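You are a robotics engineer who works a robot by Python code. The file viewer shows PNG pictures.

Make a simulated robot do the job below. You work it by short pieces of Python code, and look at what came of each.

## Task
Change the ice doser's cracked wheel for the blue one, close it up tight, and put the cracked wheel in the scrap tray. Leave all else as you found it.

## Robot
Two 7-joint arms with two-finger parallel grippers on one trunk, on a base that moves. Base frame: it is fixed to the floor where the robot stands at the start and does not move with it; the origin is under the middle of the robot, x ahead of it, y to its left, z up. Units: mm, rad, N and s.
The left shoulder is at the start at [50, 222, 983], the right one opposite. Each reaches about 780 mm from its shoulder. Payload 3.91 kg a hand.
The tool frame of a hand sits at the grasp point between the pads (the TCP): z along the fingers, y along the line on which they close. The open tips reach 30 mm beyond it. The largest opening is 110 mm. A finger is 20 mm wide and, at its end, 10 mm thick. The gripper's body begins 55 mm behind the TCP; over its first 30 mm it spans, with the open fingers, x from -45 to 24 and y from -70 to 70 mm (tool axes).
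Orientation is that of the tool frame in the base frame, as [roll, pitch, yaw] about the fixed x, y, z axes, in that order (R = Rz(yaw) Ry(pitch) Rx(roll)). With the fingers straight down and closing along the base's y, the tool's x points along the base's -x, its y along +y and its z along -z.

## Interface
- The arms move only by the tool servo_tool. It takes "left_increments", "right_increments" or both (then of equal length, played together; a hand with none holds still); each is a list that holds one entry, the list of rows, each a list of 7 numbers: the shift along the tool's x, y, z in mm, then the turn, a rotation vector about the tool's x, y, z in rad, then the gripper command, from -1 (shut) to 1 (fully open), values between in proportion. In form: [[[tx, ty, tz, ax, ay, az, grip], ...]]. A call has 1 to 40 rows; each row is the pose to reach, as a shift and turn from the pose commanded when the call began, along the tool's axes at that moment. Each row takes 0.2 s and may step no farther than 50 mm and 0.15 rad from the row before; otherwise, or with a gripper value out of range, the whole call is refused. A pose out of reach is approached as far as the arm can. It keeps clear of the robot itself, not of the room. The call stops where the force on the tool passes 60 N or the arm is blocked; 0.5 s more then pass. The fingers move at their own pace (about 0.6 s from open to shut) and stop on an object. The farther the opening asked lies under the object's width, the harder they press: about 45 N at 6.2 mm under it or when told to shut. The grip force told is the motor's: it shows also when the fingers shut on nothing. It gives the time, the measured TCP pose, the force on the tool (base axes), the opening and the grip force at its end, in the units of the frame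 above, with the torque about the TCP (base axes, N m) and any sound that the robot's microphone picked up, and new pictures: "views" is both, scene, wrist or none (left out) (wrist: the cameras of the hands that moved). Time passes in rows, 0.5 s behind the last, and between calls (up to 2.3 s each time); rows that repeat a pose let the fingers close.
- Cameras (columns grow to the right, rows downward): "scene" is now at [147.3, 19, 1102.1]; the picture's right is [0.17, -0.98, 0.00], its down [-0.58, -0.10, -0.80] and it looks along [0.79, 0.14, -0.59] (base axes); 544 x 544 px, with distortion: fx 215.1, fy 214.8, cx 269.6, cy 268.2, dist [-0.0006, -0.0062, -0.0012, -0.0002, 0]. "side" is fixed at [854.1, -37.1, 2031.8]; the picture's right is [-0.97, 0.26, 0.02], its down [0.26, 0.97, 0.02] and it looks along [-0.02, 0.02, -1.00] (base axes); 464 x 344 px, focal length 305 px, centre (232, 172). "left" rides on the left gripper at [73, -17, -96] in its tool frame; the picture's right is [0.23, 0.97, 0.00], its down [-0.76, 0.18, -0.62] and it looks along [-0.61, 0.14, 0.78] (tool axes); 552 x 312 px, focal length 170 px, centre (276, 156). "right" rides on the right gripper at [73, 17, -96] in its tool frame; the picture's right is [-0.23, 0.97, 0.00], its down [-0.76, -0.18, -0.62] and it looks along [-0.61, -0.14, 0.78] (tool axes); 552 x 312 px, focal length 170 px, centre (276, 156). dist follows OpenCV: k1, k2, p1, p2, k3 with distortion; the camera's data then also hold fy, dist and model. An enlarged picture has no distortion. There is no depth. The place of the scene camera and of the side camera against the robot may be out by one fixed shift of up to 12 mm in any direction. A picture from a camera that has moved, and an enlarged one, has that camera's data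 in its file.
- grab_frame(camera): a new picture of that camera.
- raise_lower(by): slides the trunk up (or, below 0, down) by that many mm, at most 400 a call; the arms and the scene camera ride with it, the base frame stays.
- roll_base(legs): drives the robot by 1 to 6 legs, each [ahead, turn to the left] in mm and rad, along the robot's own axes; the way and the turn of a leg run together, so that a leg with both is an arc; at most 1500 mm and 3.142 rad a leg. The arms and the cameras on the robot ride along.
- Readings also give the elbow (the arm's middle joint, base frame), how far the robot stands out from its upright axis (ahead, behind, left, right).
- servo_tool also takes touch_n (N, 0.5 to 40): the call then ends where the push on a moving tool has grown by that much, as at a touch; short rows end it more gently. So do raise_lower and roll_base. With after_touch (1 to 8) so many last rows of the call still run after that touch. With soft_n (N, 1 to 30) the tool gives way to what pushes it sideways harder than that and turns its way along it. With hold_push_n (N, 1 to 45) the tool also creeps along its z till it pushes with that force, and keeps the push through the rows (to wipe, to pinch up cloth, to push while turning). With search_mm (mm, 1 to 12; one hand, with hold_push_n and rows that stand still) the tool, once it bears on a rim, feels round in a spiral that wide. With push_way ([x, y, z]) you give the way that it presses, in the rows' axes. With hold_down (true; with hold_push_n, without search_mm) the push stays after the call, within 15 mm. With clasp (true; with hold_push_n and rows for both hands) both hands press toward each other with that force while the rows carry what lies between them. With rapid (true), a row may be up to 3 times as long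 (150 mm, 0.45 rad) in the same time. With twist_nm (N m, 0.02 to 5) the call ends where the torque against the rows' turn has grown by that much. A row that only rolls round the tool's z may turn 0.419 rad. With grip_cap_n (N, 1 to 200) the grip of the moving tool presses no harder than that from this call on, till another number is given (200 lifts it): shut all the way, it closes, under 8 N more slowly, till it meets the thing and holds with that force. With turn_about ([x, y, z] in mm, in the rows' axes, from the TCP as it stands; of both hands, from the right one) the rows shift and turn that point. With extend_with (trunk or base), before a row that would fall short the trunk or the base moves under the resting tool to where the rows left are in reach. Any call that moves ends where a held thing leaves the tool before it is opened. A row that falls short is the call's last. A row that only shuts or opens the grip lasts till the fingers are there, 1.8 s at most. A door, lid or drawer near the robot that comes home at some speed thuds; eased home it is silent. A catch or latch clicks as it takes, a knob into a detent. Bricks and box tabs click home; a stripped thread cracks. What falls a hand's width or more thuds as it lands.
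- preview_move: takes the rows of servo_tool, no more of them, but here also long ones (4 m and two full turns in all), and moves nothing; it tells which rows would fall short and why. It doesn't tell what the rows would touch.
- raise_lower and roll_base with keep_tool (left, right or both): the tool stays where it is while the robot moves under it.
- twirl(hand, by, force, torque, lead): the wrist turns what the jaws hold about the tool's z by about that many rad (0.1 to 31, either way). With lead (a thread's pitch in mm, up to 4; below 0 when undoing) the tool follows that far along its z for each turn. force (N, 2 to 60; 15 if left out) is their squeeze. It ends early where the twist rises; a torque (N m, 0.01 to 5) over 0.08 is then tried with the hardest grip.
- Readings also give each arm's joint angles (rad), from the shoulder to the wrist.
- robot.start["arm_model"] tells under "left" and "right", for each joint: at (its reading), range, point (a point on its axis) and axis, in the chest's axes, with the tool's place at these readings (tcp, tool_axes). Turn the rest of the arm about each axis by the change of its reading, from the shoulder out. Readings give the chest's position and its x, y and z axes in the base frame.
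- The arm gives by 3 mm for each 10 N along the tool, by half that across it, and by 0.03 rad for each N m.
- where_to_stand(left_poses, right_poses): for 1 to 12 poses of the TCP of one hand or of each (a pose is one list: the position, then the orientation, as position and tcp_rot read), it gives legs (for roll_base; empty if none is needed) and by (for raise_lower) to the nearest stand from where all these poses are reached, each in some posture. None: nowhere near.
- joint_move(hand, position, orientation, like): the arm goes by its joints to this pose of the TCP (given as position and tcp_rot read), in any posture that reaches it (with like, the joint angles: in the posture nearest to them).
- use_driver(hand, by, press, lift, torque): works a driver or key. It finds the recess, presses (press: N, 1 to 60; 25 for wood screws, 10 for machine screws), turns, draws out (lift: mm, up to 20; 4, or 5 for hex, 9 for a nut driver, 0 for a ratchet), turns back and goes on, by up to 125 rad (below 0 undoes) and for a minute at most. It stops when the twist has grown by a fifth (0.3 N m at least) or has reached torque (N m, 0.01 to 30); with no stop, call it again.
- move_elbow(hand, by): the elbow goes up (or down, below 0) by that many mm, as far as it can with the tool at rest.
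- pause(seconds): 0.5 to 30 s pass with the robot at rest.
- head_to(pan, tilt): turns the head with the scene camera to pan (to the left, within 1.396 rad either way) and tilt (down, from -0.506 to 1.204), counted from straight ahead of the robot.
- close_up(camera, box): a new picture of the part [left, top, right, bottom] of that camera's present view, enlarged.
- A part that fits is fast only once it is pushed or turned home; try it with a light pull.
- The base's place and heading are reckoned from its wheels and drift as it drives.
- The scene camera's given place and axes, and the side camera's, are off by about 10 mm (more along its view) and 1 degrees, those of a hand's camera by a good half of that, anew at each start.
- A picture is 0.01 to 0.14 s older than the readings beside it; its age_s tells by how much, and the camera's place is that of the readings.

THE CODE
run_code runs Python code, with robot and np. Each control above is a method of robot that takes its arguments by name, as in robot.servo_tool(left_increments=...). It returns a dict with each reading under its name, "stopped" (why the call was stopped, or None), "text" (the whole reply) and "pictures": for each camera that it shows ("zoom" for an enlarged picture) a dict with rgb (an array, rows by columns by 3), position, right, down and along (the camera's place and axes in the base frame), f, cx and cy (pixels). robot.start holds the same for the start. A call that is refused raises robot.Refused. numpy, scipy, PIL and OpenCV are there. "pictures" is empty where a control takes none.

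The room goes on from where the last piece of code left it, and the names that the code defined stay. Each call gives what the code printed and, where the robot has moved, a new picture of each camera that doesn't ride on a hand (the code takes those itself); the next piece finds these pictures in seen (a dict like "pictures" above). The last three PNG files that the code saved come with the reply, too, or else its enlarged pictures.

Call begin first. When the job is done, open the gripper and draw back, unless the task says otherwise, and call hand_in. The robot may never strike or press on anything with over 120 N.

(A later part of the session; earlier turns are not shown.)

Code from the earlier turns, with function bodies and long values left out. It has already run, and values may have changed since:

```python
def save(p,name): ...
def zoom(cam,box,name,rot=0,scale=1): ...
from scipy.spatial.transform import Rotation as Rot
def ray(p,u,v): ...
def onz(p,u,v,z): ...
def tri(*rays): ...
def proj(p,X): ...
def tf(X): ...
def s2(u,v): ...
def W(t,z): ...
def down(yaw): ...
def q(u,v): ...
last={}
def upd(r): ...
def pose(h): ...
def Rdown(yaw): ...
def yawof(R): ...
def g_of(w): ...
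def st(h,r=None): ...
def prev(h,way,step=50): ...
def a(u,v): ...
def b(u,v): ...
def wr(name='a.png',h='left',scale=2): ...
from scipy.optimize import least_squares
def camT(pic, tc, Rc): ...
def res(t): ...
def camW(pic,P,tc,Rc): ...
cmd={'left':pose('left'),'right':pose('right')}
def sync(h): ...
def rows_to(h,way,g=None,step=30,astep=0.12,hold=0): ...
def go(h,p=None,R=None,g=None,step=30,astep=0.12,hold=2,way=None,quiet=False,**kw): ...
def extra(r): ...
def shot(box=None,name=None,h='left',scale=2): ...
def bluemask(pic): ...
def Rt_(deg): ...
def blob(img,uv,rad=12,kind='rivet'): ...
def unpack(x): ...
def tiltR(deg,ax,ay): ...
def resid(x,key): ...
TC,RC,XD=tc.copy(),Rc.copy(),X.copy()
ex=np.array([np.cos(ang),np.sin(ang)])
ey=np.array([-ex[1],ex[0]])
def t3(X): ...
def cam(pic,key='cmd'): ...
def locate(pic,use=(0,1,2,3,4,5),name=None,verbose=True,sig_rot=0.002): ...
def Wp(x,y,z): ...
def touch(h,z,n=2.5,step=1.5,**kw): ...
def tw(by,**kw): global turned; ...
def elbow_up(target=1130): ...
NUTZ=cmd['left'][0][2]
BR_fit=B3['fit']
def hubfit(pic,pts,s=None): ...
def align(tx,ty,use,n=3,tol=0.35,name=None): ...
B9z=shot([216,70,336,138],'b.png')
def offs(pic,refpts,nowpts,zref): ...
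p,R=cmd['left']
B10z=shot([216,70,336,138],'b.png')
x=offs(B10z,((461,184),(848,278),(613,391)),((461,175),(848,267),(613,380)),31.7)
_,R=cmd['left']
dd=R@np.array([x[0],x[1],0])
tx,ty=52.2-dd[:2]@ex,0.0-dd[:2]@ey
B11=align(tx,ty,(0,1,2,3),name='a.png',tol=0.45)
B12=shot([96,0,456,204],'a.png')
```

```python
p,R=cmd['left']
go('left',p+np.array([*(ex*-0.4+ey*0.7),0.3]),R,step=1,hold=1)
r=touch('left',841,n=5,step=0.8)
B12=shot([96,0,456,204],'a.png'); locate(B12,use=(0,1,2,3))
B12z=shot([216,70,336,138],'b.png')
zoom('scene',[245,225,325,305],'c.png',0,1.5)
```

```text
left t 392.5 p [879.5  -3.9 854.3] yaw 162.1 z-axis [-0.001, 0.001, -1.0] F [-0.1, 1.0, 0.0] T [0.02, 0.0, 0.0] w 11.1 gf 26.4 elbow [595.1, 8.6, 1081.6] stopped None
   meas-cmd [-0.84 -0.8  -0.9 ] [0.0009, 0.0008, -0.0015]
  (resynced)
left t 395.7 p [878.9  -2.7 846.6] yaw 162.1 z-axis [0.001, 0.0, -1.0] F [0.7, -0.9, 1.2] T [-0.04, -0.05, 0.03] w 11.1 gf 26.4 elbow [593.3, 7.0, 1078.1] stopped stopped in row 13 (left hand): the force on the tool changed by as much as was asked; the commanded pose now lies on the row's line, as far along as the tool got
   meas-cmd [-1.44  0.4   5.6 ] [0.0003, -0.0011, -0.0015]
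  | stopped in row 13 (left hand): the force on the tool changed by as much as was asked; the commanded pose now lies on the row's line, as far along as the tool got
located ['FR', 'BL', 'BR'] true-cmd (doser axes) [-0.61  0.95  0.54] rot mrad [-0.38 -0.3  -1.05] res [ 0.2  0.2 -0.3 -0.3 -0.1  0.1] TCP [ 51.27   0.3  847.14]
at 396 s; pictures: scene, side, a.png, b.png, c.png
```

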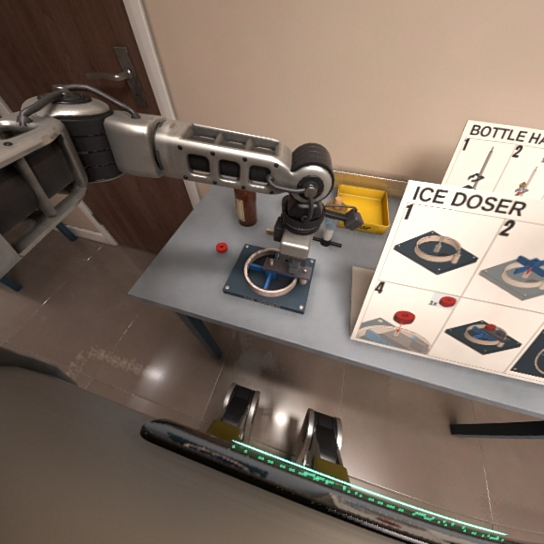

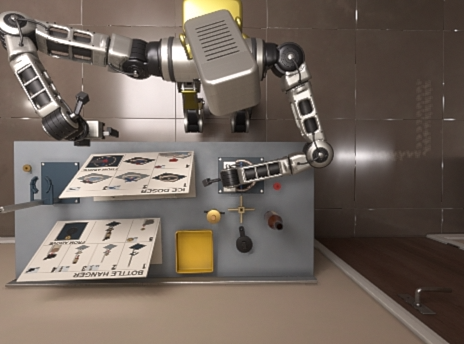

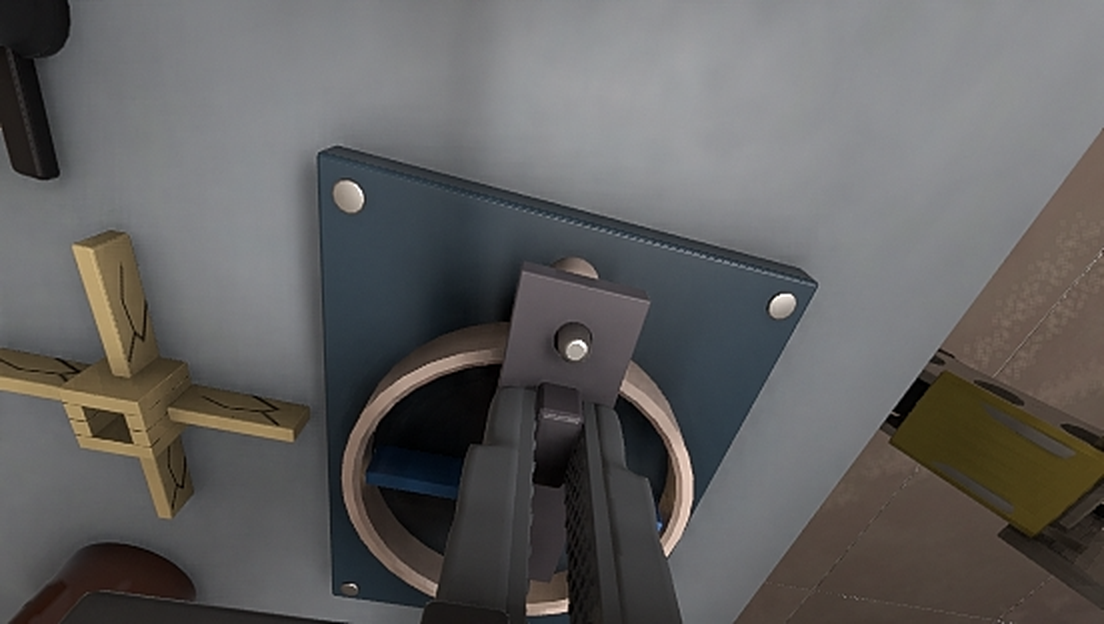

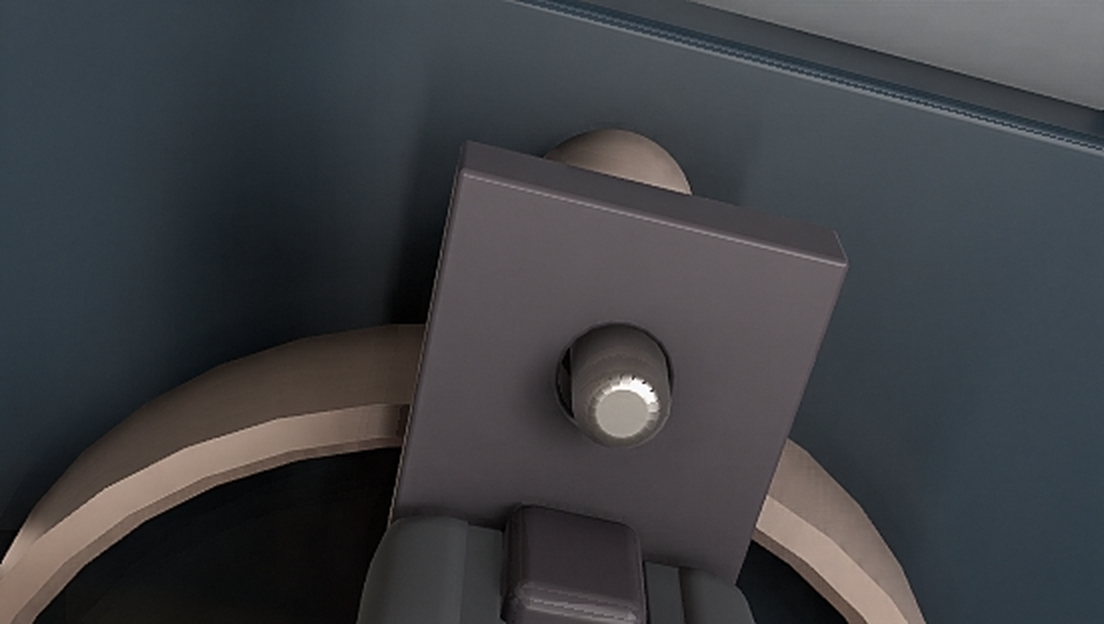

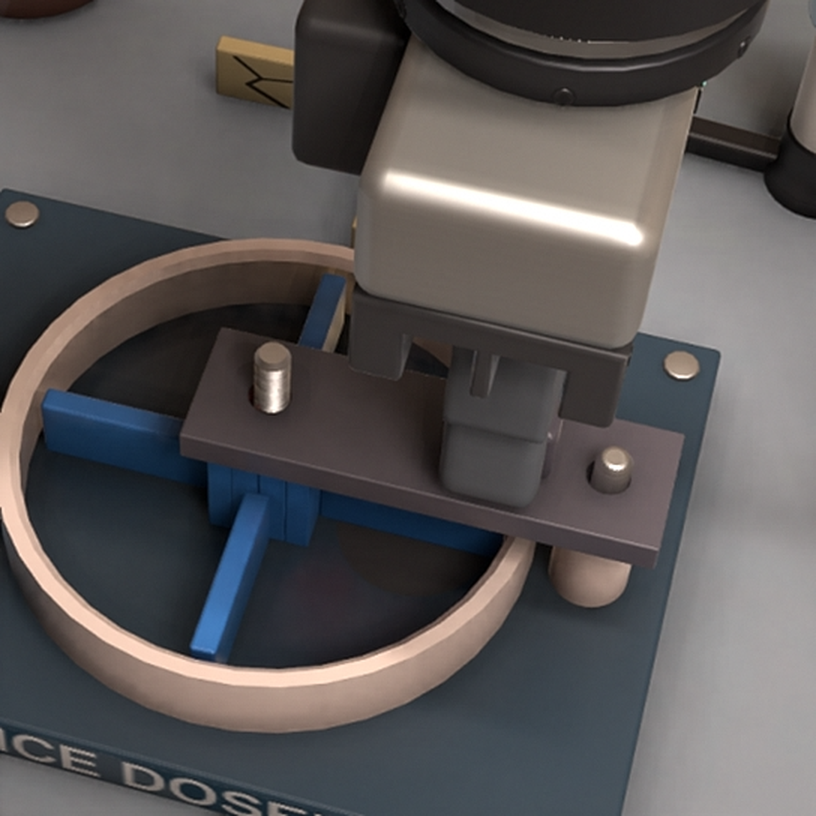

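```python
go('left',g=g_of(26),hold=4)
B13z=shot([216,70,336,138],'a.png')
p,R=cmd['left']
go('left',[p[0],p[1],890],R,step=10,hold=0)
go('left',way=[(Wp(-30,10,890),Rt_(45)),(Wp(-150,45,880),Rt_(0))],g=g_of(44),step=20,astep=0.12,hold=0)
go('left',Wp(-150,45,815),Rt_(0),step=12,hold=0)
go('left',Wp(-150,45,796),Rt_(0),step=3,hold=3,touch_n=3)
A3=shot([226,100,326,157],'b.png'); print(NUTZ)
```

```text
left t 397.0 p [878.9  -2.7 846.6] yaw 162.1 z-axis [-0.001, 0.001, -1.0] F [-0.3, 0.2, 0.0] T [-0.01, -0.01, 0.03] w 26.2 gf 0.0 elbow [593.3, 7.0, 1078.1] stopped None
   meas-cmd [-1.44  0.4   0.  ] [0.0009, 0.0008, -0.0015]
left t 398.4 p [879.1  -2.7 890.2] yaw 162.1 z-axis [0.001, 0.0, -1.0] F [-0.3, -1.0, 0.7] T [-0.02, 0.02, 0.01] w 26.2 gf 0.0 elbow [588.4, 7.8, 1097.0] stopped None
   meas-cmd [-1.24  0.4   0.2 ] [0.0003, -0.0011, -0.0015]
left t 401.6 p [699.5 101.9 880.3] yaw 72.1 z-axis [0.003, -0.001, -1.0] F [0.0, 0.4, -0.3] T [0.0, 0.01, -0.03] w 43.9 gf 0.1 elbow [449.0, -36.6, 1103.1] stopped None
   meas-cmd [-2.67 -0.33  0.3 ] [-0.0011, -0.0034, -0.0017]
left t 403.2 p [699.9 102.  814.2] yaw 72.2 z-axis [0.002, -0.0, -1.0] F [0.4, -0.6, 0.1] T [0.01, -0.04, 0.02] w 43.9 gf 0.0 elbow [457.3, -36.7, 1081.0] stopped None
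   meas-cmd [-2.27 -0.23 -0.8 ] [-0.0005, -0.0015, 0.0003]
left t 405.3 p [701.  102.3 795.8] yaw 72.2 z-axis [0.002, -0.0, -1.0] F [-0.1, -0.1, -0.4] T [-0.02, 0.01, 0.01] w 43.9 gf 0.1 elbow [459.5, -32.3, 1075.2] stopped None
   meas-cmd [-1.17  0.07 -0.2 ] [-0.0005, -0.0015, 0.0003]
792.3
at 405 s; pictures: scene, side, a.png, b.png
```

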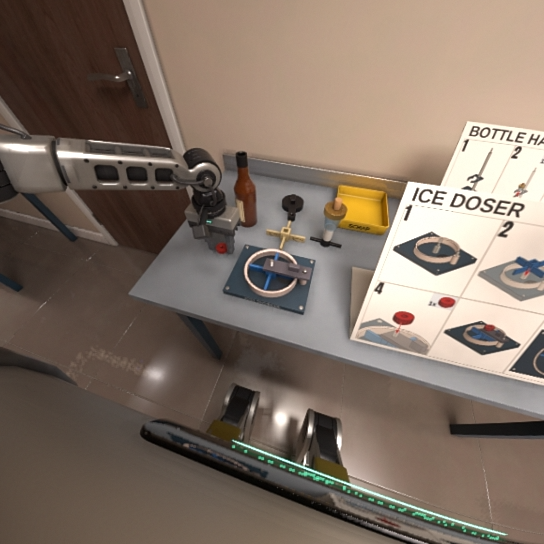

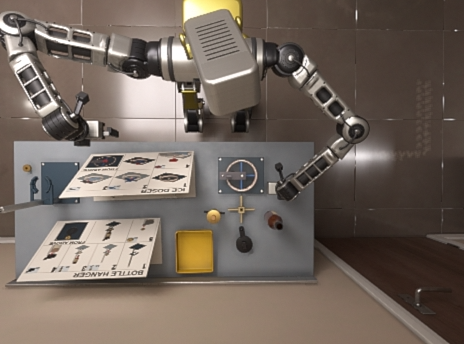

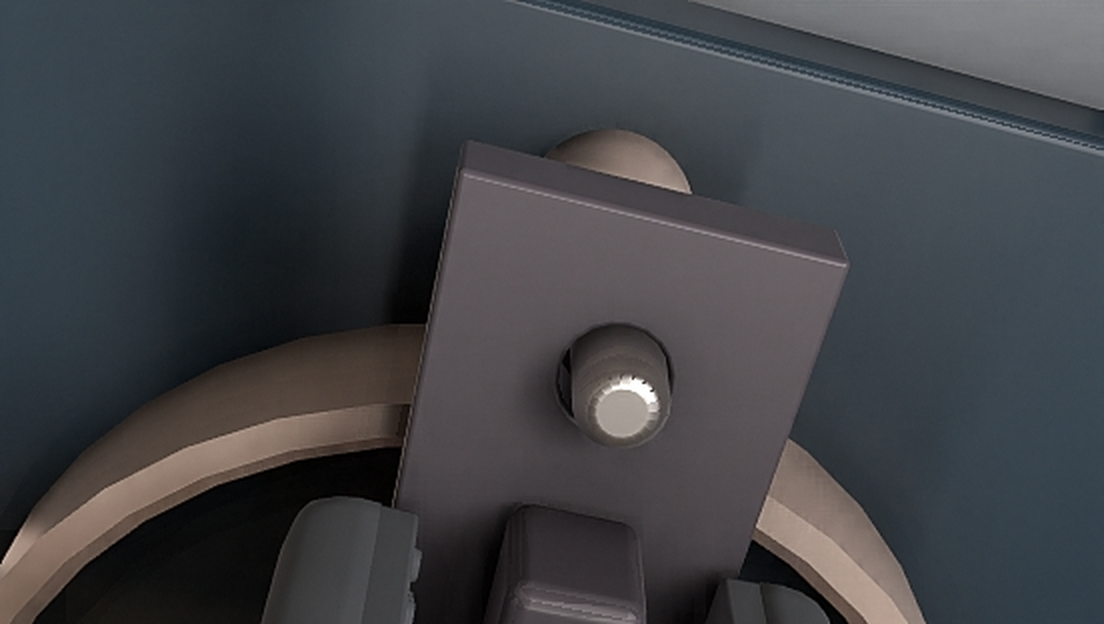

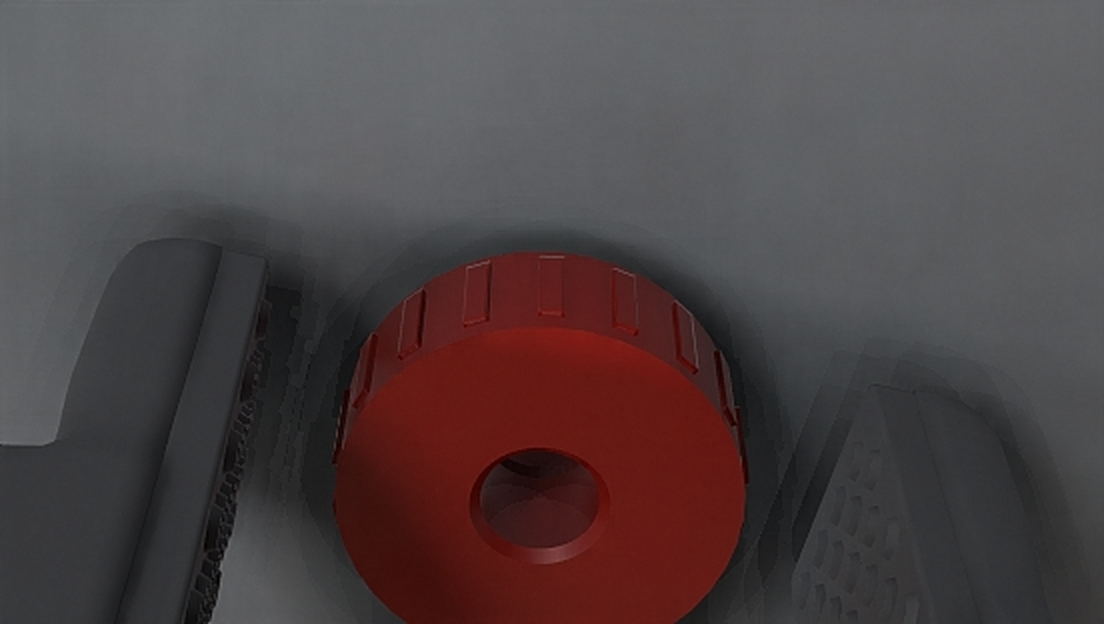

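```python
c=camT(A3,TC,RC)
ref=onz(c,544/2,546/2,15.5); now=onz(c,540/2,505/2,15.5+3.6); print(ref,now)
p,R=cmd['left']
go('left',p+R@np.array([now[0],now[1],3.7]),R,step=1,hold=2,touch_n=3)
go('left',g=-1,hold=6,grip_cap_n=25)
p,R=cmd['left']
go('left',p+[0,0,8],R,step=2,hold=3)
go('left',[p[0],p[1],885],R,step=12,hold=2)
A4=shot([226,100,326,157],'b.png')
```

```text
[ 0.05 -0.28 15.5 ] [ 0.96 -0.8  19.1 ]
left t 406.7 p [700.9 101.1 792.1] yaw 72.2 z-axis [0.002, 0.0, -1.0] F [-0.5, 1.0, 0.2] T [0.0, 0.0, 0.01] w 43.9 gf 0.0 elbow [463.1, -33.3, 1075.2] stopped None
   meas-cmd [-1.73  0.02 -0.2 ] [0.0005, -0.0018, 0.0003]
left t 408.9 p [700.9 101.  792.1] yaw 72.2 z-axis [0.002, -0.0, -1.0] F [-0.4, 0.4, 0.7] T [0.02, 0.02, 0.01] w 28.1 gf 26.7 elbow [463.1, -33.3, 1075.2] stopped None
   meas-cmd [-1.73 -0.08 -0.2 ] [-0.0005, -0.0015, 0.0003]
left t 410.4 p [702.2 101.6 799.7] yaw 72.2 z-axis [0.002, -0.0, -1.0] F [-1.1, 0.2, -0.2] T [0.0, 0.02, 0.03] w 28.1 gf 26.8 elbow [460.7, -33.6, 1075.7] stopped None
   meas-cmd [-0.43  0.52 -0.6 ] [-0.0005, -0.0015, 0.0003]
left t 412.5 p [701.2 100.3 886.2] yaw 72.2 z-axis [0.002, 0.0, -1.0] F [1.0, -0.1, -0.2] T [-0.01, 0.0, 0.02] w 28.1 gf 26.9 elbow [446.9, -37.4, 1108.0] stopped None
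   meas-cmd [-1.43 -0.78  1.2 ] [0.0005, -0.0018, 0.0003]
at 413 s; pictures: scene, side, b.png
```

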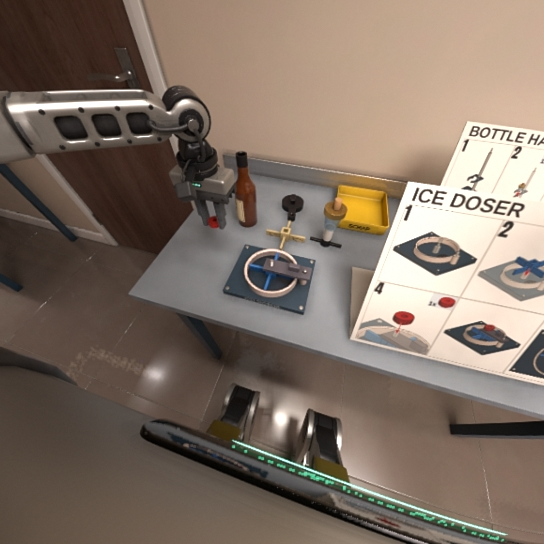

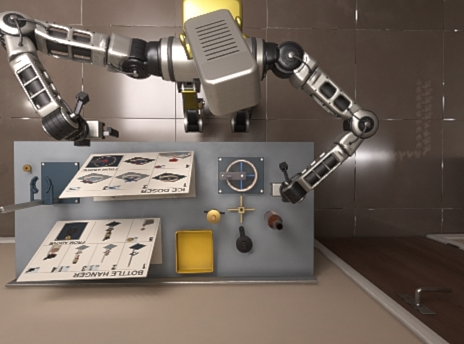

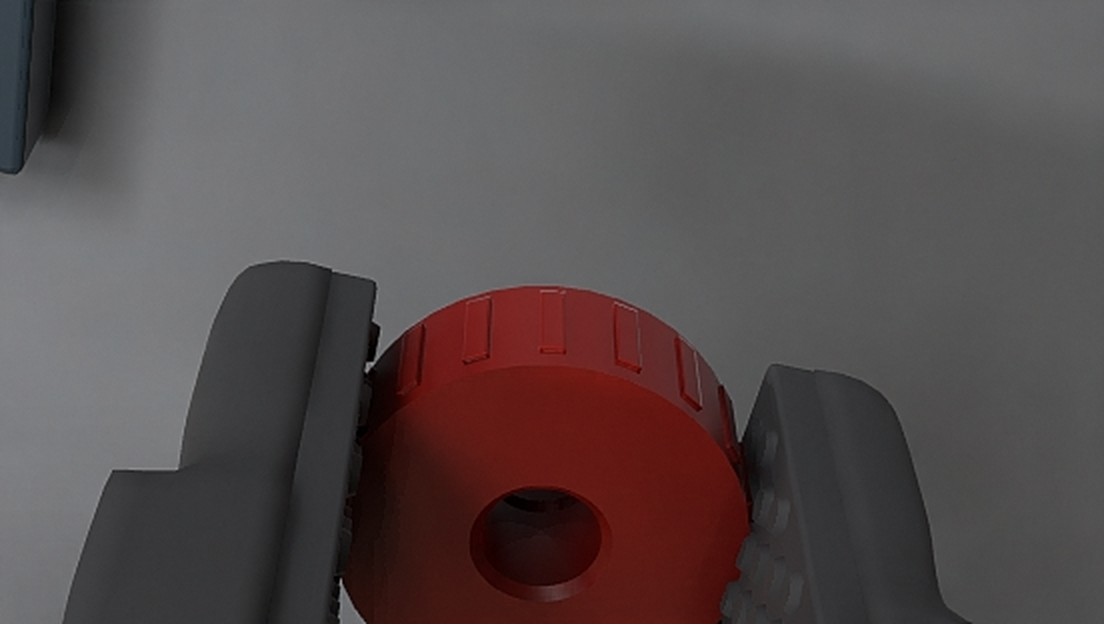

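```python
go('left',way=[(Wp(-60,10,890),Rt_(40)),(Wp(0.7,-0.7,885),Rt_(100))],step=20,astep=0.12,hold=0)
go('left',Wp(0.7,-0.7,880),Rt_(210),astep=0.12,hold=0)
go('left',Wp(0.7,-0.7,866),Rt_(210),step=3,hold=3); print(last['left_joint angles'])
A5=align(0,0,(0,1,2,3),name='a.png',tol=0.45,n=4)
zoom('scene',[245,225,325,305],'c.png',0,1.5)
```

```text
left t 416.0 p [831.4  10.3 885.2] yaw 172.5 z-axis [0.002, 0.003, -1.0] F [0.2, 0.5, -0.2] T [0.01, 0.02, -0.01] w 28.1 gf 26.4 elbow [544.0, 2.5, 1098.3] stopped None
   meas-cmd [-0.2  -2.24  0.2 ] [0.0033, -0.0025, 0.006]
left t 419.6 p [830.3  12.8 880.2] yaw -77.7 z-axis [-0.001, 0.006, -1.0] F [-1.2, -0.3, 0.1] T [-0.02, 0.0, -0.01] w 28.1 gf 27.0 elbow [543.8, -0.1, 1085.8] stopped None
   meas-cmd [-1.3   0.26  0.2 ] [0.006, 0.0007, 0.0021]
left t 421.2 p [831.7  12.6 866.6] yaw -78.0 z-axis [0.0, 0.002, -1.0] F [-0.6, 0.4, 0.3] T [-0.01, -0.04, -0.01] w 28.1 gf 26.7 elbow [544.1, 0.7, 1081.4] stopped None
   meas-cmd [0.1  0.06 0.6 ] [0.0021, -0.0002, -0.0019]
[1.433, 0.602, -1.602, 1.883, -1.717, 1.503, 1.812]
located ['FR', 'FL', 'BR'] true-cmd (doser axes) [-0.2   1.05  0.58] rot mrad [ 0.55 -0.21 -0.92] res [-0.  -0.4 -0.2 -0.1  0.2  0.5] TCP [  0.5    0.35 866.58]
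located ['FR', 'FL', 'BR'] true-cmd (doser axes) [0.22 1.5  0.73] rot mrad [ 0.57 -0.17 -0.71] res [-0.  -0.4 -0.2 -0.   0.2  0.5] TCP [  0.42   0.45 866.73]
located ['FR', 'FL', 'BR'] true-cmd (doser axes) [-0.36  1.66 -0.3 ] rot mrad [ 0.61 -0.15 -0.82] res [-0.  -0.5 -0.  -0.1  0.1  0.4] TCP [ -0.58   0.16 865.7 ]
located ['FR', 'FL', 'BR'] true-cmd (doser axes) [ 0.21  1.18 -0.32] rot mrad [ 0.73 -0.22 -0.89] res [-0.4 -0.6  0.1 -0.   0.2  0.4] TCP [  0.57  -0.47 865.68]
at 423 s; pictures: scene, side, a.png, c.png
```

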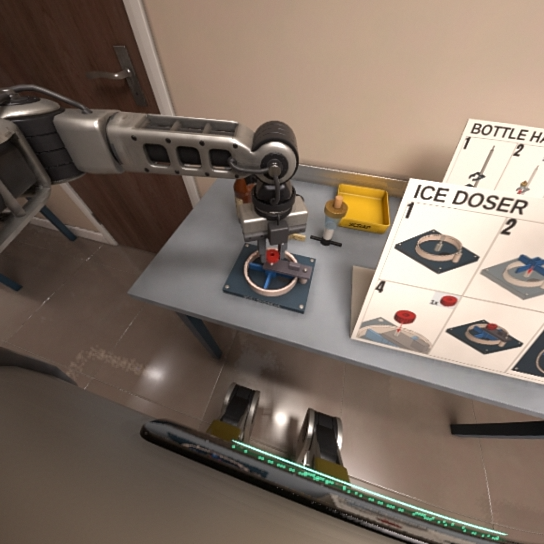

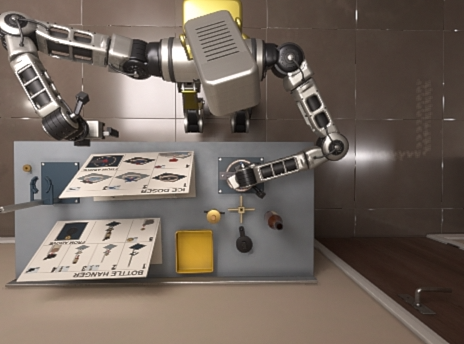

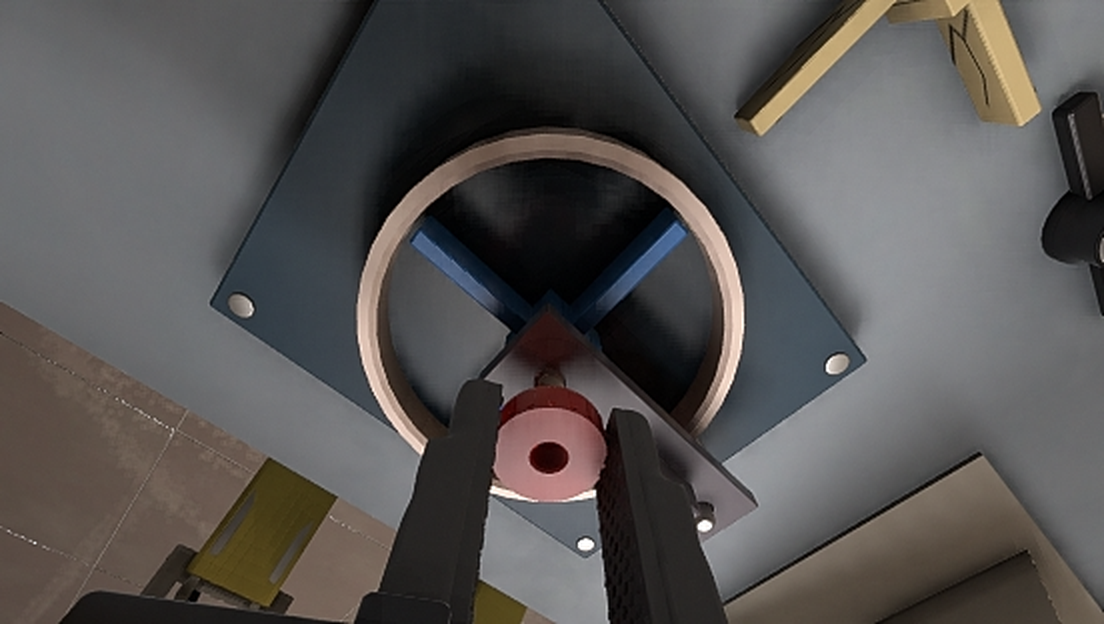

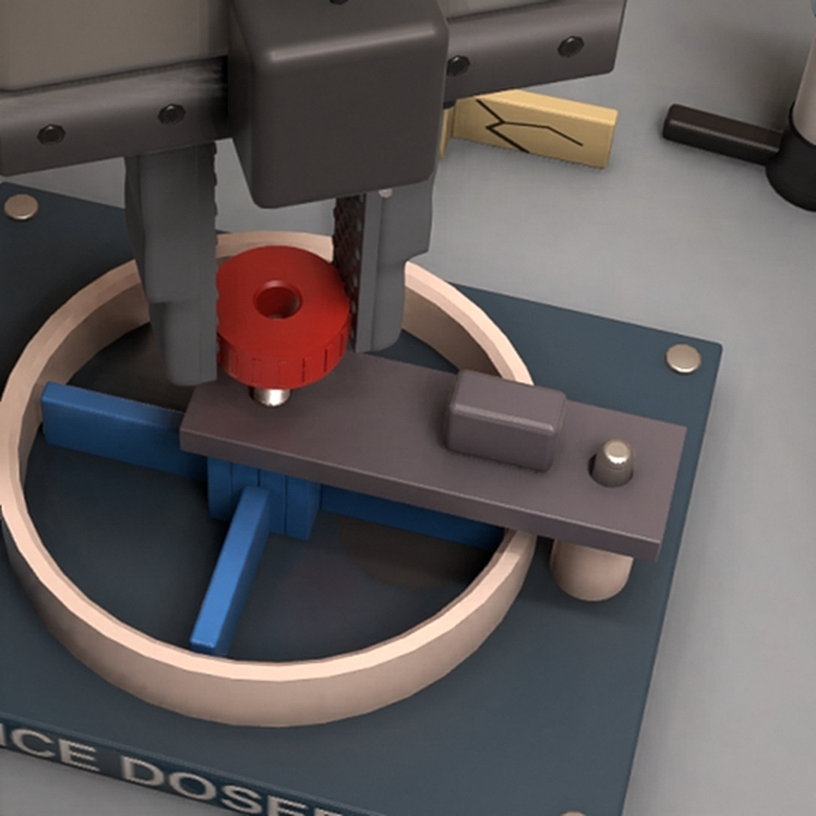

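```python
p,R=cmd['left']
go('left',p+np.array([*(ex*-0.3+ey*0.2),0]),R,step=1,hold=0,quiet=True)
r=touch('left',847,n=3,step=0.8)
A6=shot([96,0,456,204],'a.png'); locate(A6,use=(0,1,2,3))
A6z=shot([226,100,326,157],'b.png')
zoom('scene',[245,225,325,305],'c.png',0,1.5)
```

```text
(resynced)
left t 425.8 p [830.5  11.8 863. ] yaw -78.0 z-axis [-0.0, 0.004, -1.0] F [0.8, 1.7, 0.0] T [0.04, -0.01, 0.02] w 28.1 gf 26.8 elbow [542.8, 0.6, 1075.8] stopped stopped in row 7 (left hand): the force on the tool changed by as much as was asked; the commanded pose now lies on the row's line, as far along as the tool got
   meas-cmd [-0.26 -0.21 16.  ] [0.004, 0.0003, -0.0019]
  | stopped in row 7 (left hand): the force on the tool changed by as much as was asked; the commanded pose now lies on the row's line, as far along as the tool got
located ['FR', 'FL', 'BR'] true-cmd (doser axes) [-0.21  1.4   0.11] rot mrad [ 0.81 -0.15 -0.9 ] res [-0.2 -0.7 -0.1 -0.   0.2  0.5] TCP [ -0.15  -0.06 863.11]
at 426 s; pictures: scene, side, a.png, b.png, c.png
```

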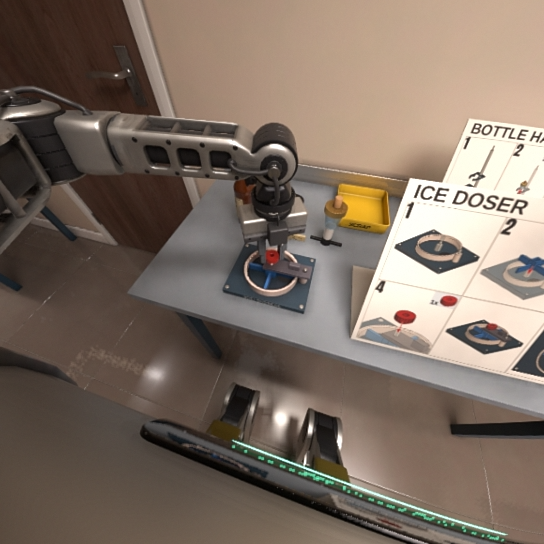

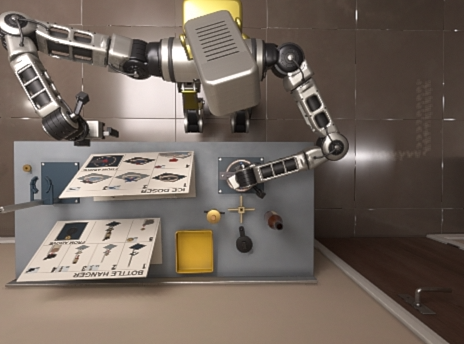

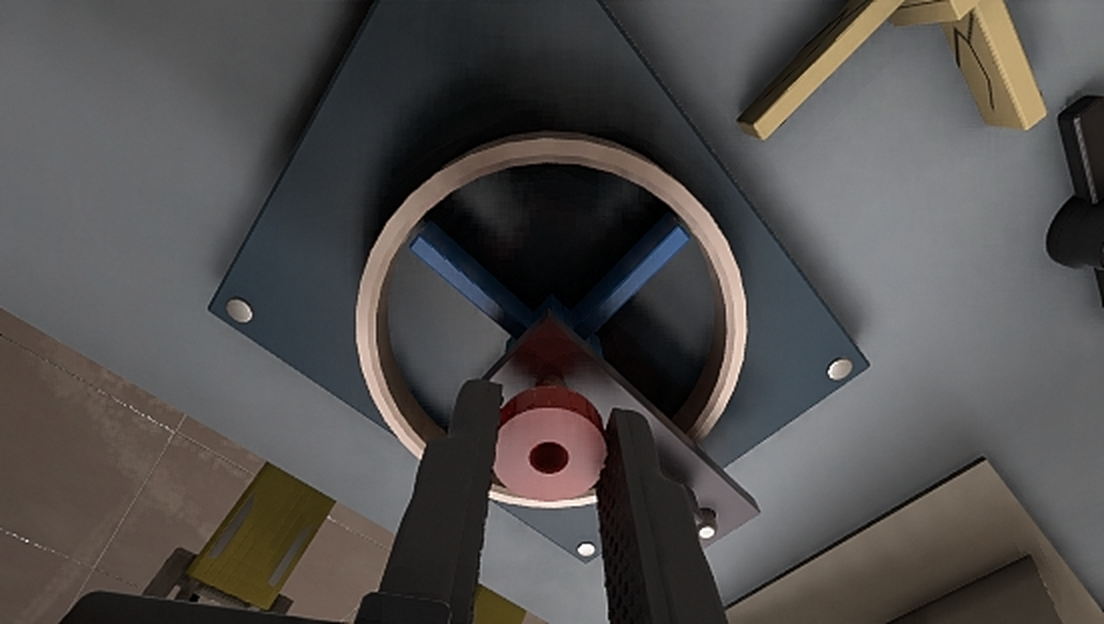

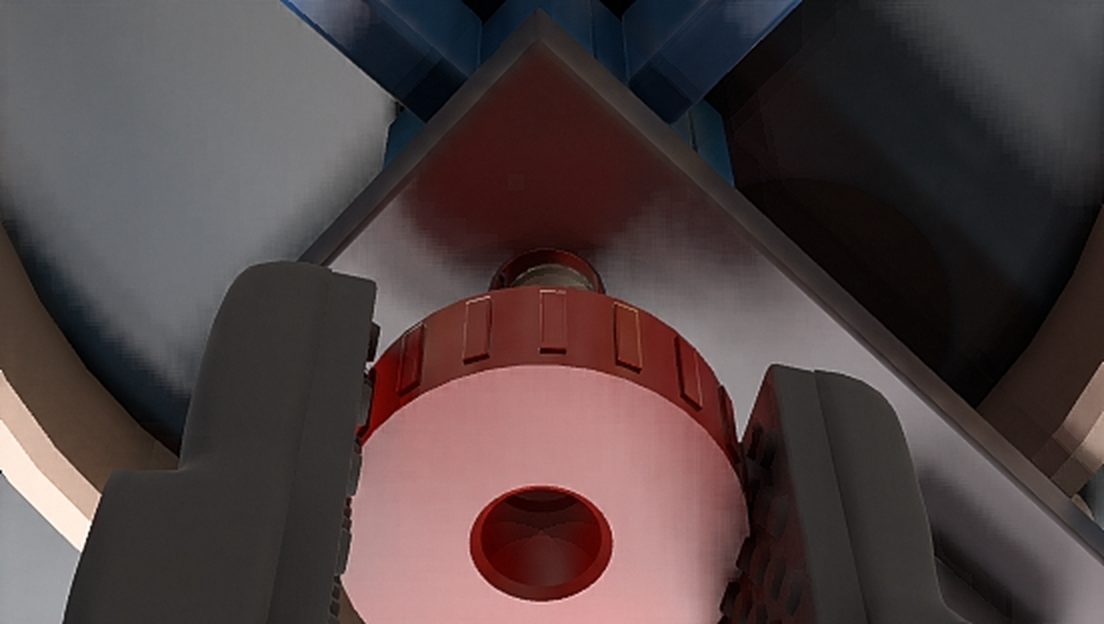

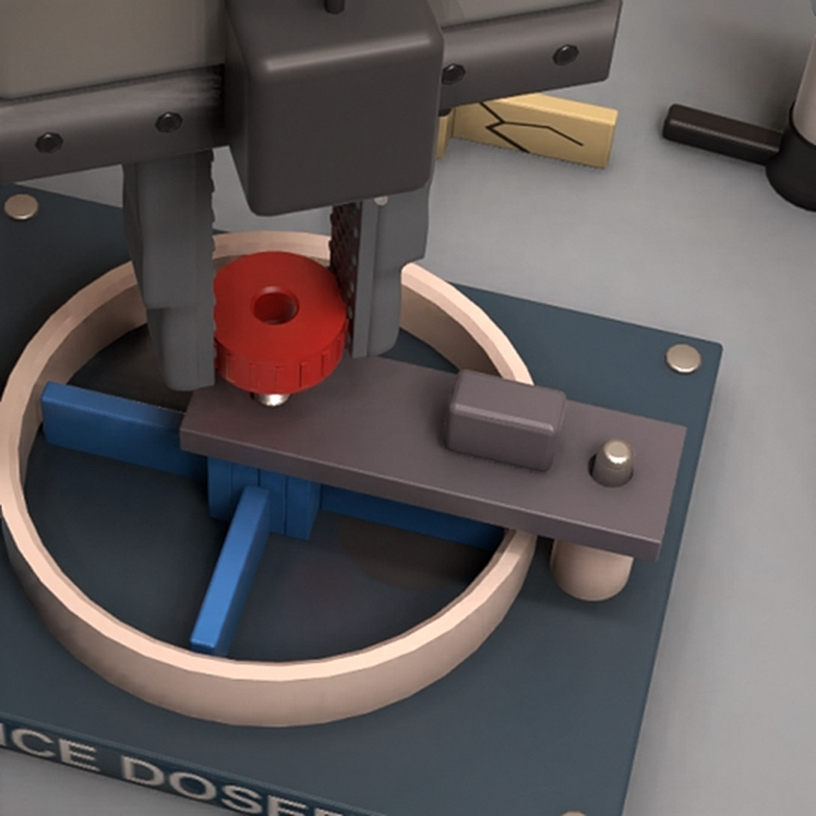

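```python
r=touch('left',847,n=5,step=0.7)
A6=shot([96,0,456,204]); locate(A6,use=(0,1,2,3))
A6z=shot([226,100,326,157],'b.png')
zoom('scene',[245,225,325,305],'c.png',0,1.5)
r=upd(robot.pause(seconds=1)); st('left')
```

```text
(resynced)
left t 427.4 p [831.3  11.6 863.7] yaw -77.8 z-axis [-0.0, -0.001, -1.0] F [0.6, 0.4, 0.5] T [0.07, 0.03, 0.02] w 28.1 gf 26.9 elbow [542.8, 0.6, 1075.8] stopped stopped in row 5 (left hand): the force on the tool changed by as much as was asked; the commanded pose now lies on the row's line, as far along as the tool got
   meas-cmd [ 0.54 -0.41 16.7 ] [-0.0011, 0.0004, 0.0001]
  | stopped in row 5 (left hand): the force on the tool changed by as much as was asked; the commanded pose now lies on the row's line, as far along as the tool got
located ['FR', 'FL', 'BR'] true-cmd (doser axes) [-0.33  1.57 -0.87] rot mrad [ 0.1  -0.03 -0.13] res [ 0.  -0.   0.1 -0.1 -0.1 -0. ] TCP [ -0.27   0.11 862.83]
left t 428.4 p [831.3  11.1 863.9] yaw -77.8 z-axis [-0.001, 0.001, -1.0] F [-0.8, 1.6, 0.8] T [0.08, -0.02, 0.0] w 28.1 gf 26.4 elbow [542.8, 0.6, 1075.8] stopped None
at 428 s; pictures: scene, side, b.png, c.png
```

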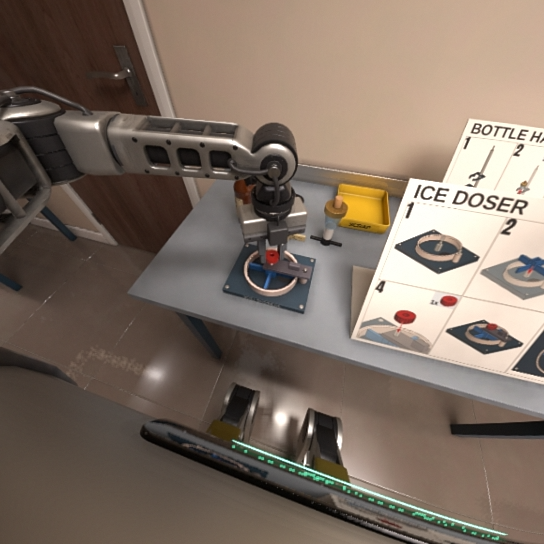

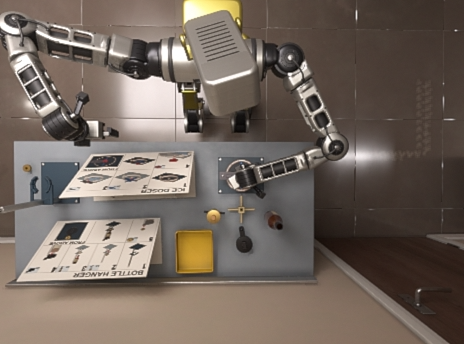

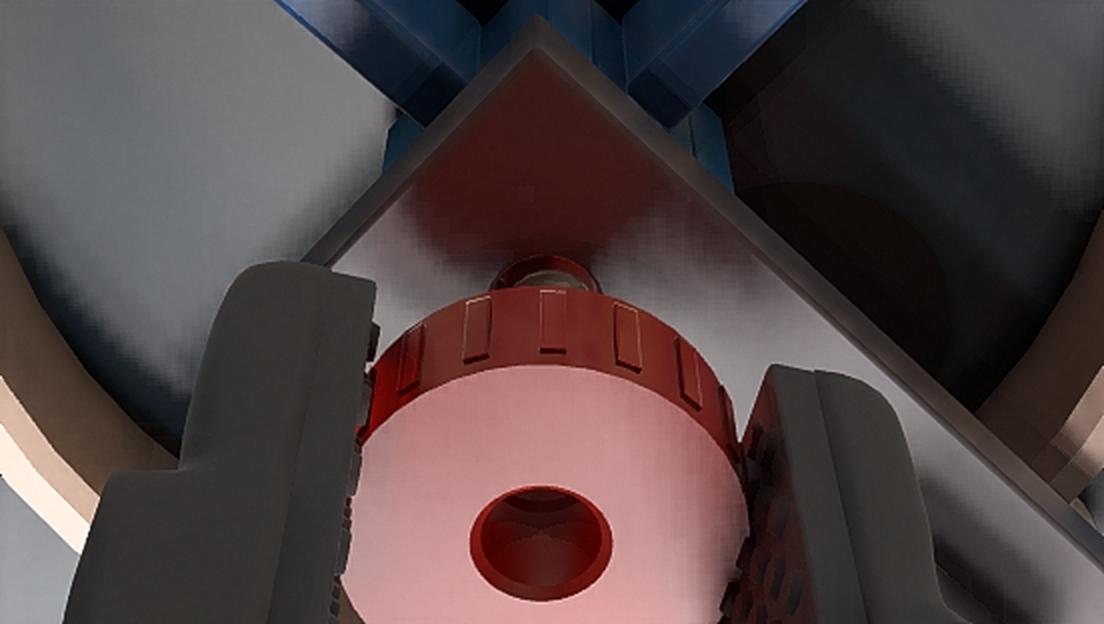

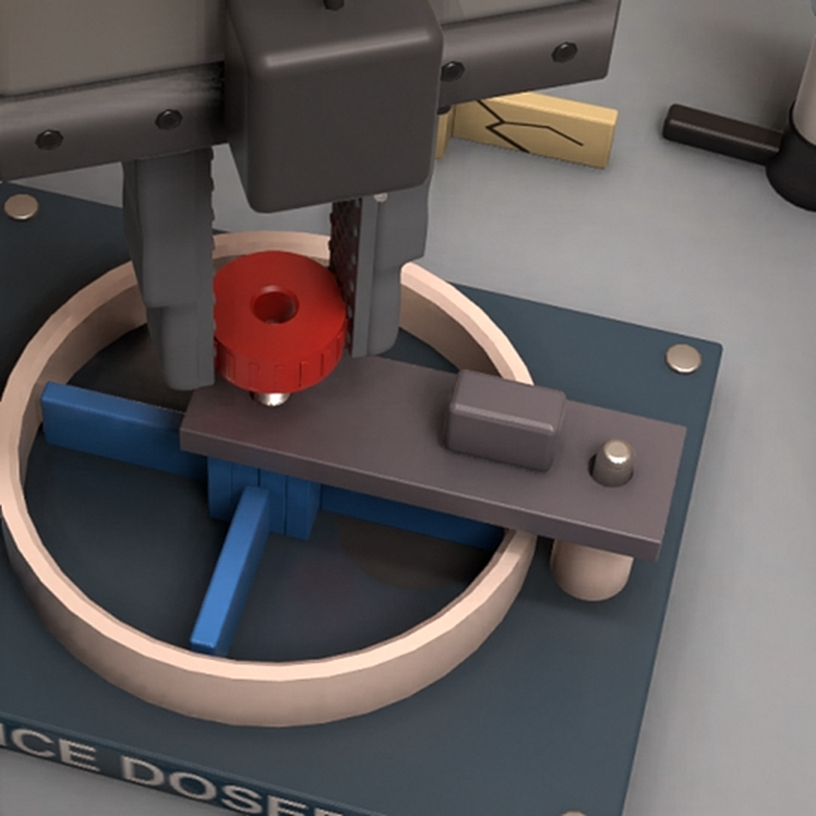

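```python
rows=[[0,0,0,0,0,0,-1]]*10
r=upd(robot.servo_tool(left_increments=[rows],hold_push_n=6,search_mm=2)); st('left'); extra(r); sync('left')
A7=shot([96,0,456,204]); locate(A7,use=(0,1,2,3))
A7z=shot([226,100,326,157],'b.png')
zoom('scene',[245,225,325,305],'c.png',0,1.5)
```

```text
left t 432.5 p [829.9  13.9 852.6] yaw -77.8 z-axis [0.002, -0.001, -1.0] F [0.0, 0.9, 0.4] T [0.02, 0.0, 0.01] w 28.1 gf 26.7 elbow [542.8, -0.5, 1073.0] stopped stopped in row 10 (left hand): it sank and bears again, or is held from two sides; the commanded pose is now the measured one
  | the left tool went since the first touch: [0.0, 1.9, -9.6]
  | stopped in row 10 (left hand): it sank and bears again, or is held from two sides; the commanded pose is now the measured one
located ['FR', 'FL', 'BR'] true-cmd (doser axes) [0.56 1.63 0.59] rot mrad [ 0.15 -0.41 -0.53] res [-0.3  0.   0.  -0.1  0.2  0.1] TCP [ -0.77   1.71 853.19]
at 433 s; pictures: scene, side, b.png, c.png
```

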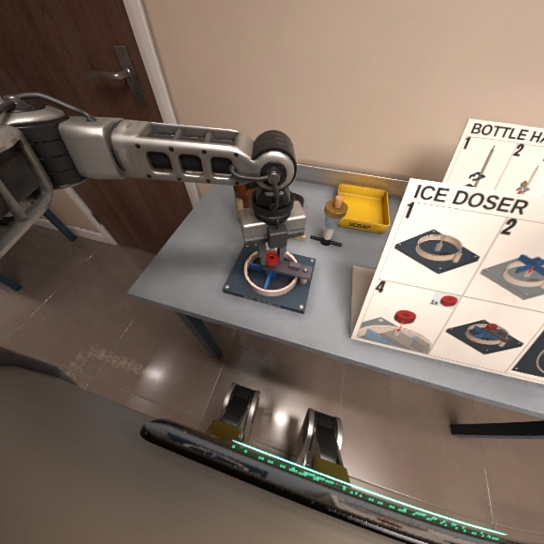

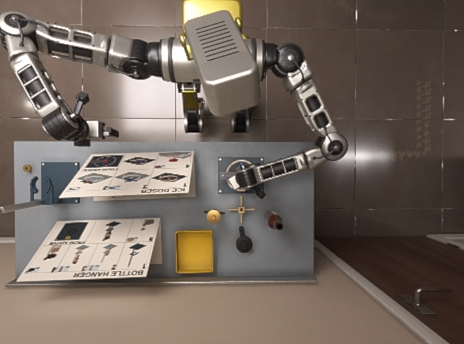

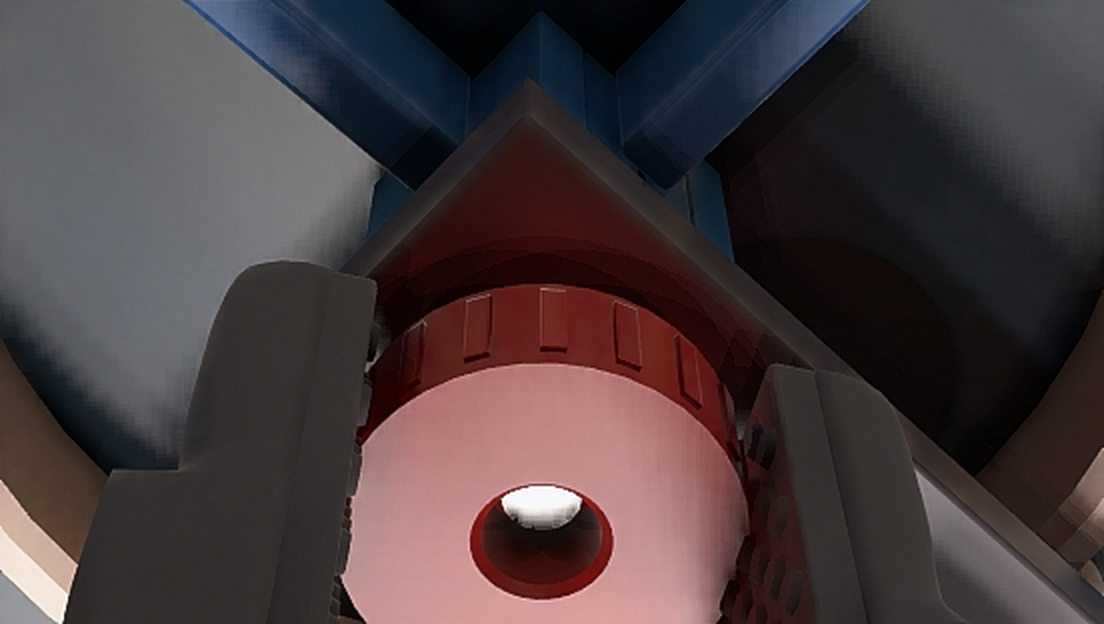

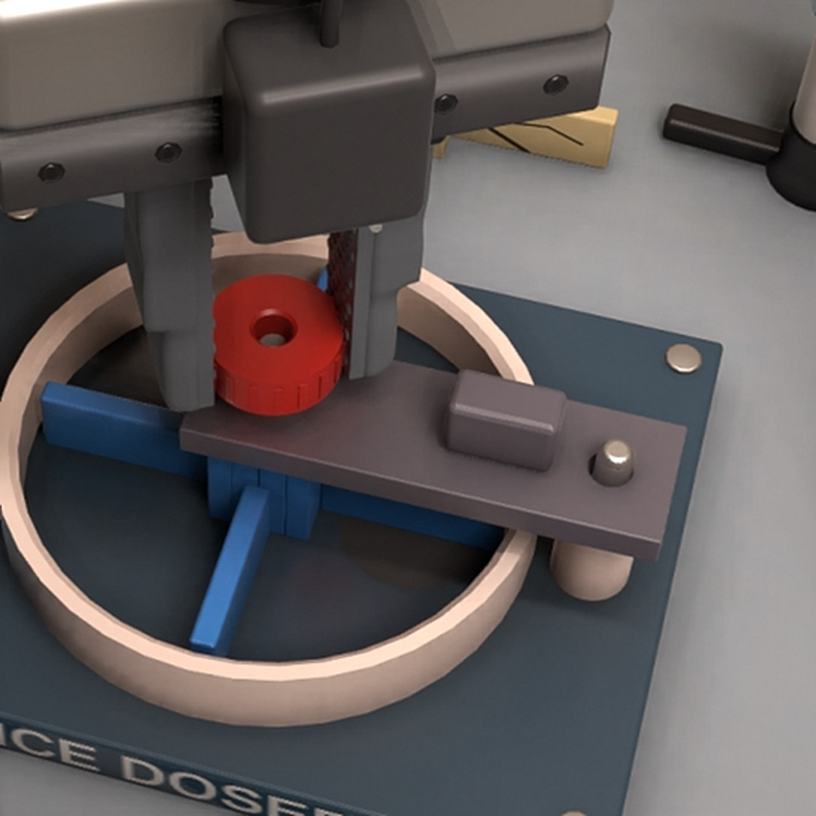

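```python
go('left',g=g_of(38),hold=3)
p,R=cmd['left']
go('left',p+np.array([*(ex*0.77+ey*-1.6),-1.0]),Rt_(210),step=1,hold=2)
A8=align(0,0,(0,1,2,3),name='a.png',tol=0.6,n=2)
go('left',g=-1,hold=5,grip_cap_n=20)
A8z=shot([226,100,326,157],'b.png')
z0=t3(A8['fit'][0])[2]
r=go('left',way=[(None,Rt_(120))],astep=0.1,hold=1,hold_push_n=4,twist_nm=0.25)
A9=shot([96,0,456,204],'c.png'); locate(A9,use=(0,1,2,3,5))
```

```text
left t 433.7 p [830.   13.9 852.6] yaw -77.8 z-axis [0.002, -0.001, -1.0] F [0.0, -0.5, 0.2] T [0.01, -0.01, 0.02] w 38.3 gf 0.0 elbow [542.8, -0.5, 1073.0] stopped None
   meas-cmd [0.1 0.  0. ] [0.0, 0.0, 0.0]
left t 434.8 p [830.8  13.6 852. ] yaw -77.8 z-axis [0.002, -0.001, -1.0] F [0.5, 0.2, -0.2] T [0.0, 0.01, 0.0] w 38.3 gf 0.1 elbow [544.4, -1.3, 1070.2] stopped None
   meas-cmd [0.66 1.46 0.4 ] [-0.0006, -0.0018, 0.0001]
located ['FR', 'FL', 'BR'] true-cmd (doser axes) [0.36 2.22 0.61] rot mrad [-0.07 -0.59 -0.83] res [-0.   0.3  0.  -0.3  0.   0.1] TCP [ -0.21   0.7  852.21]
located ['FR', 'FL', 'BR'] true-cmd (doser axes) [0.48 1.92 0.63] rot mrad [ 0.21 -0.62 -1.14] res [-0.2  0.   0.  -0.2  0.2  0.2] TCP [  0.12  -0.31 852.23]
left t 437.5 p [830.4  12.2 851.9] yaw -78.0 z-axis [0.005, 0.001, -1.0] F [2.8, 0.9, -0.7] T [-0.05, 0.02, -0.01] w 28.4 gf 16.9 elbow [544.4, -1.3, 1070.2] stopped None
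   meas-cmd [0.27 0.79 0.3 ] [0.0012, -0.0055, -0.0019]
  (resynced)
left t 441.1 p [829.9  12.6 851.5] yaw -167.9 z-axis [0.004, -0.001, -1.0] F [-0.2, 0.7, 4.4] T [-0.05, 0.04, 0.02] w 28.4 gf 17.0 elbow [542.9, 1.2, 1081.2] stopped None
   meas-cmd [-0.23  1.19 -0.1 ] [-0.0007, -0.0042, -0.0001]
located ['FR', 'FL', 'BL', 'pin'] true-cmd (doser axes) [0.48 0.83 0.18] rot mrad [0.82 0.01 5.83] res [ 0.1 -0.3  0.3 -0.3 -0.2  0.6 -0.2  0.1] TCP [ -0.46  -0.34 851.68]
at 441 s; pictures: scene, side, a.png, b.png, c.png
```

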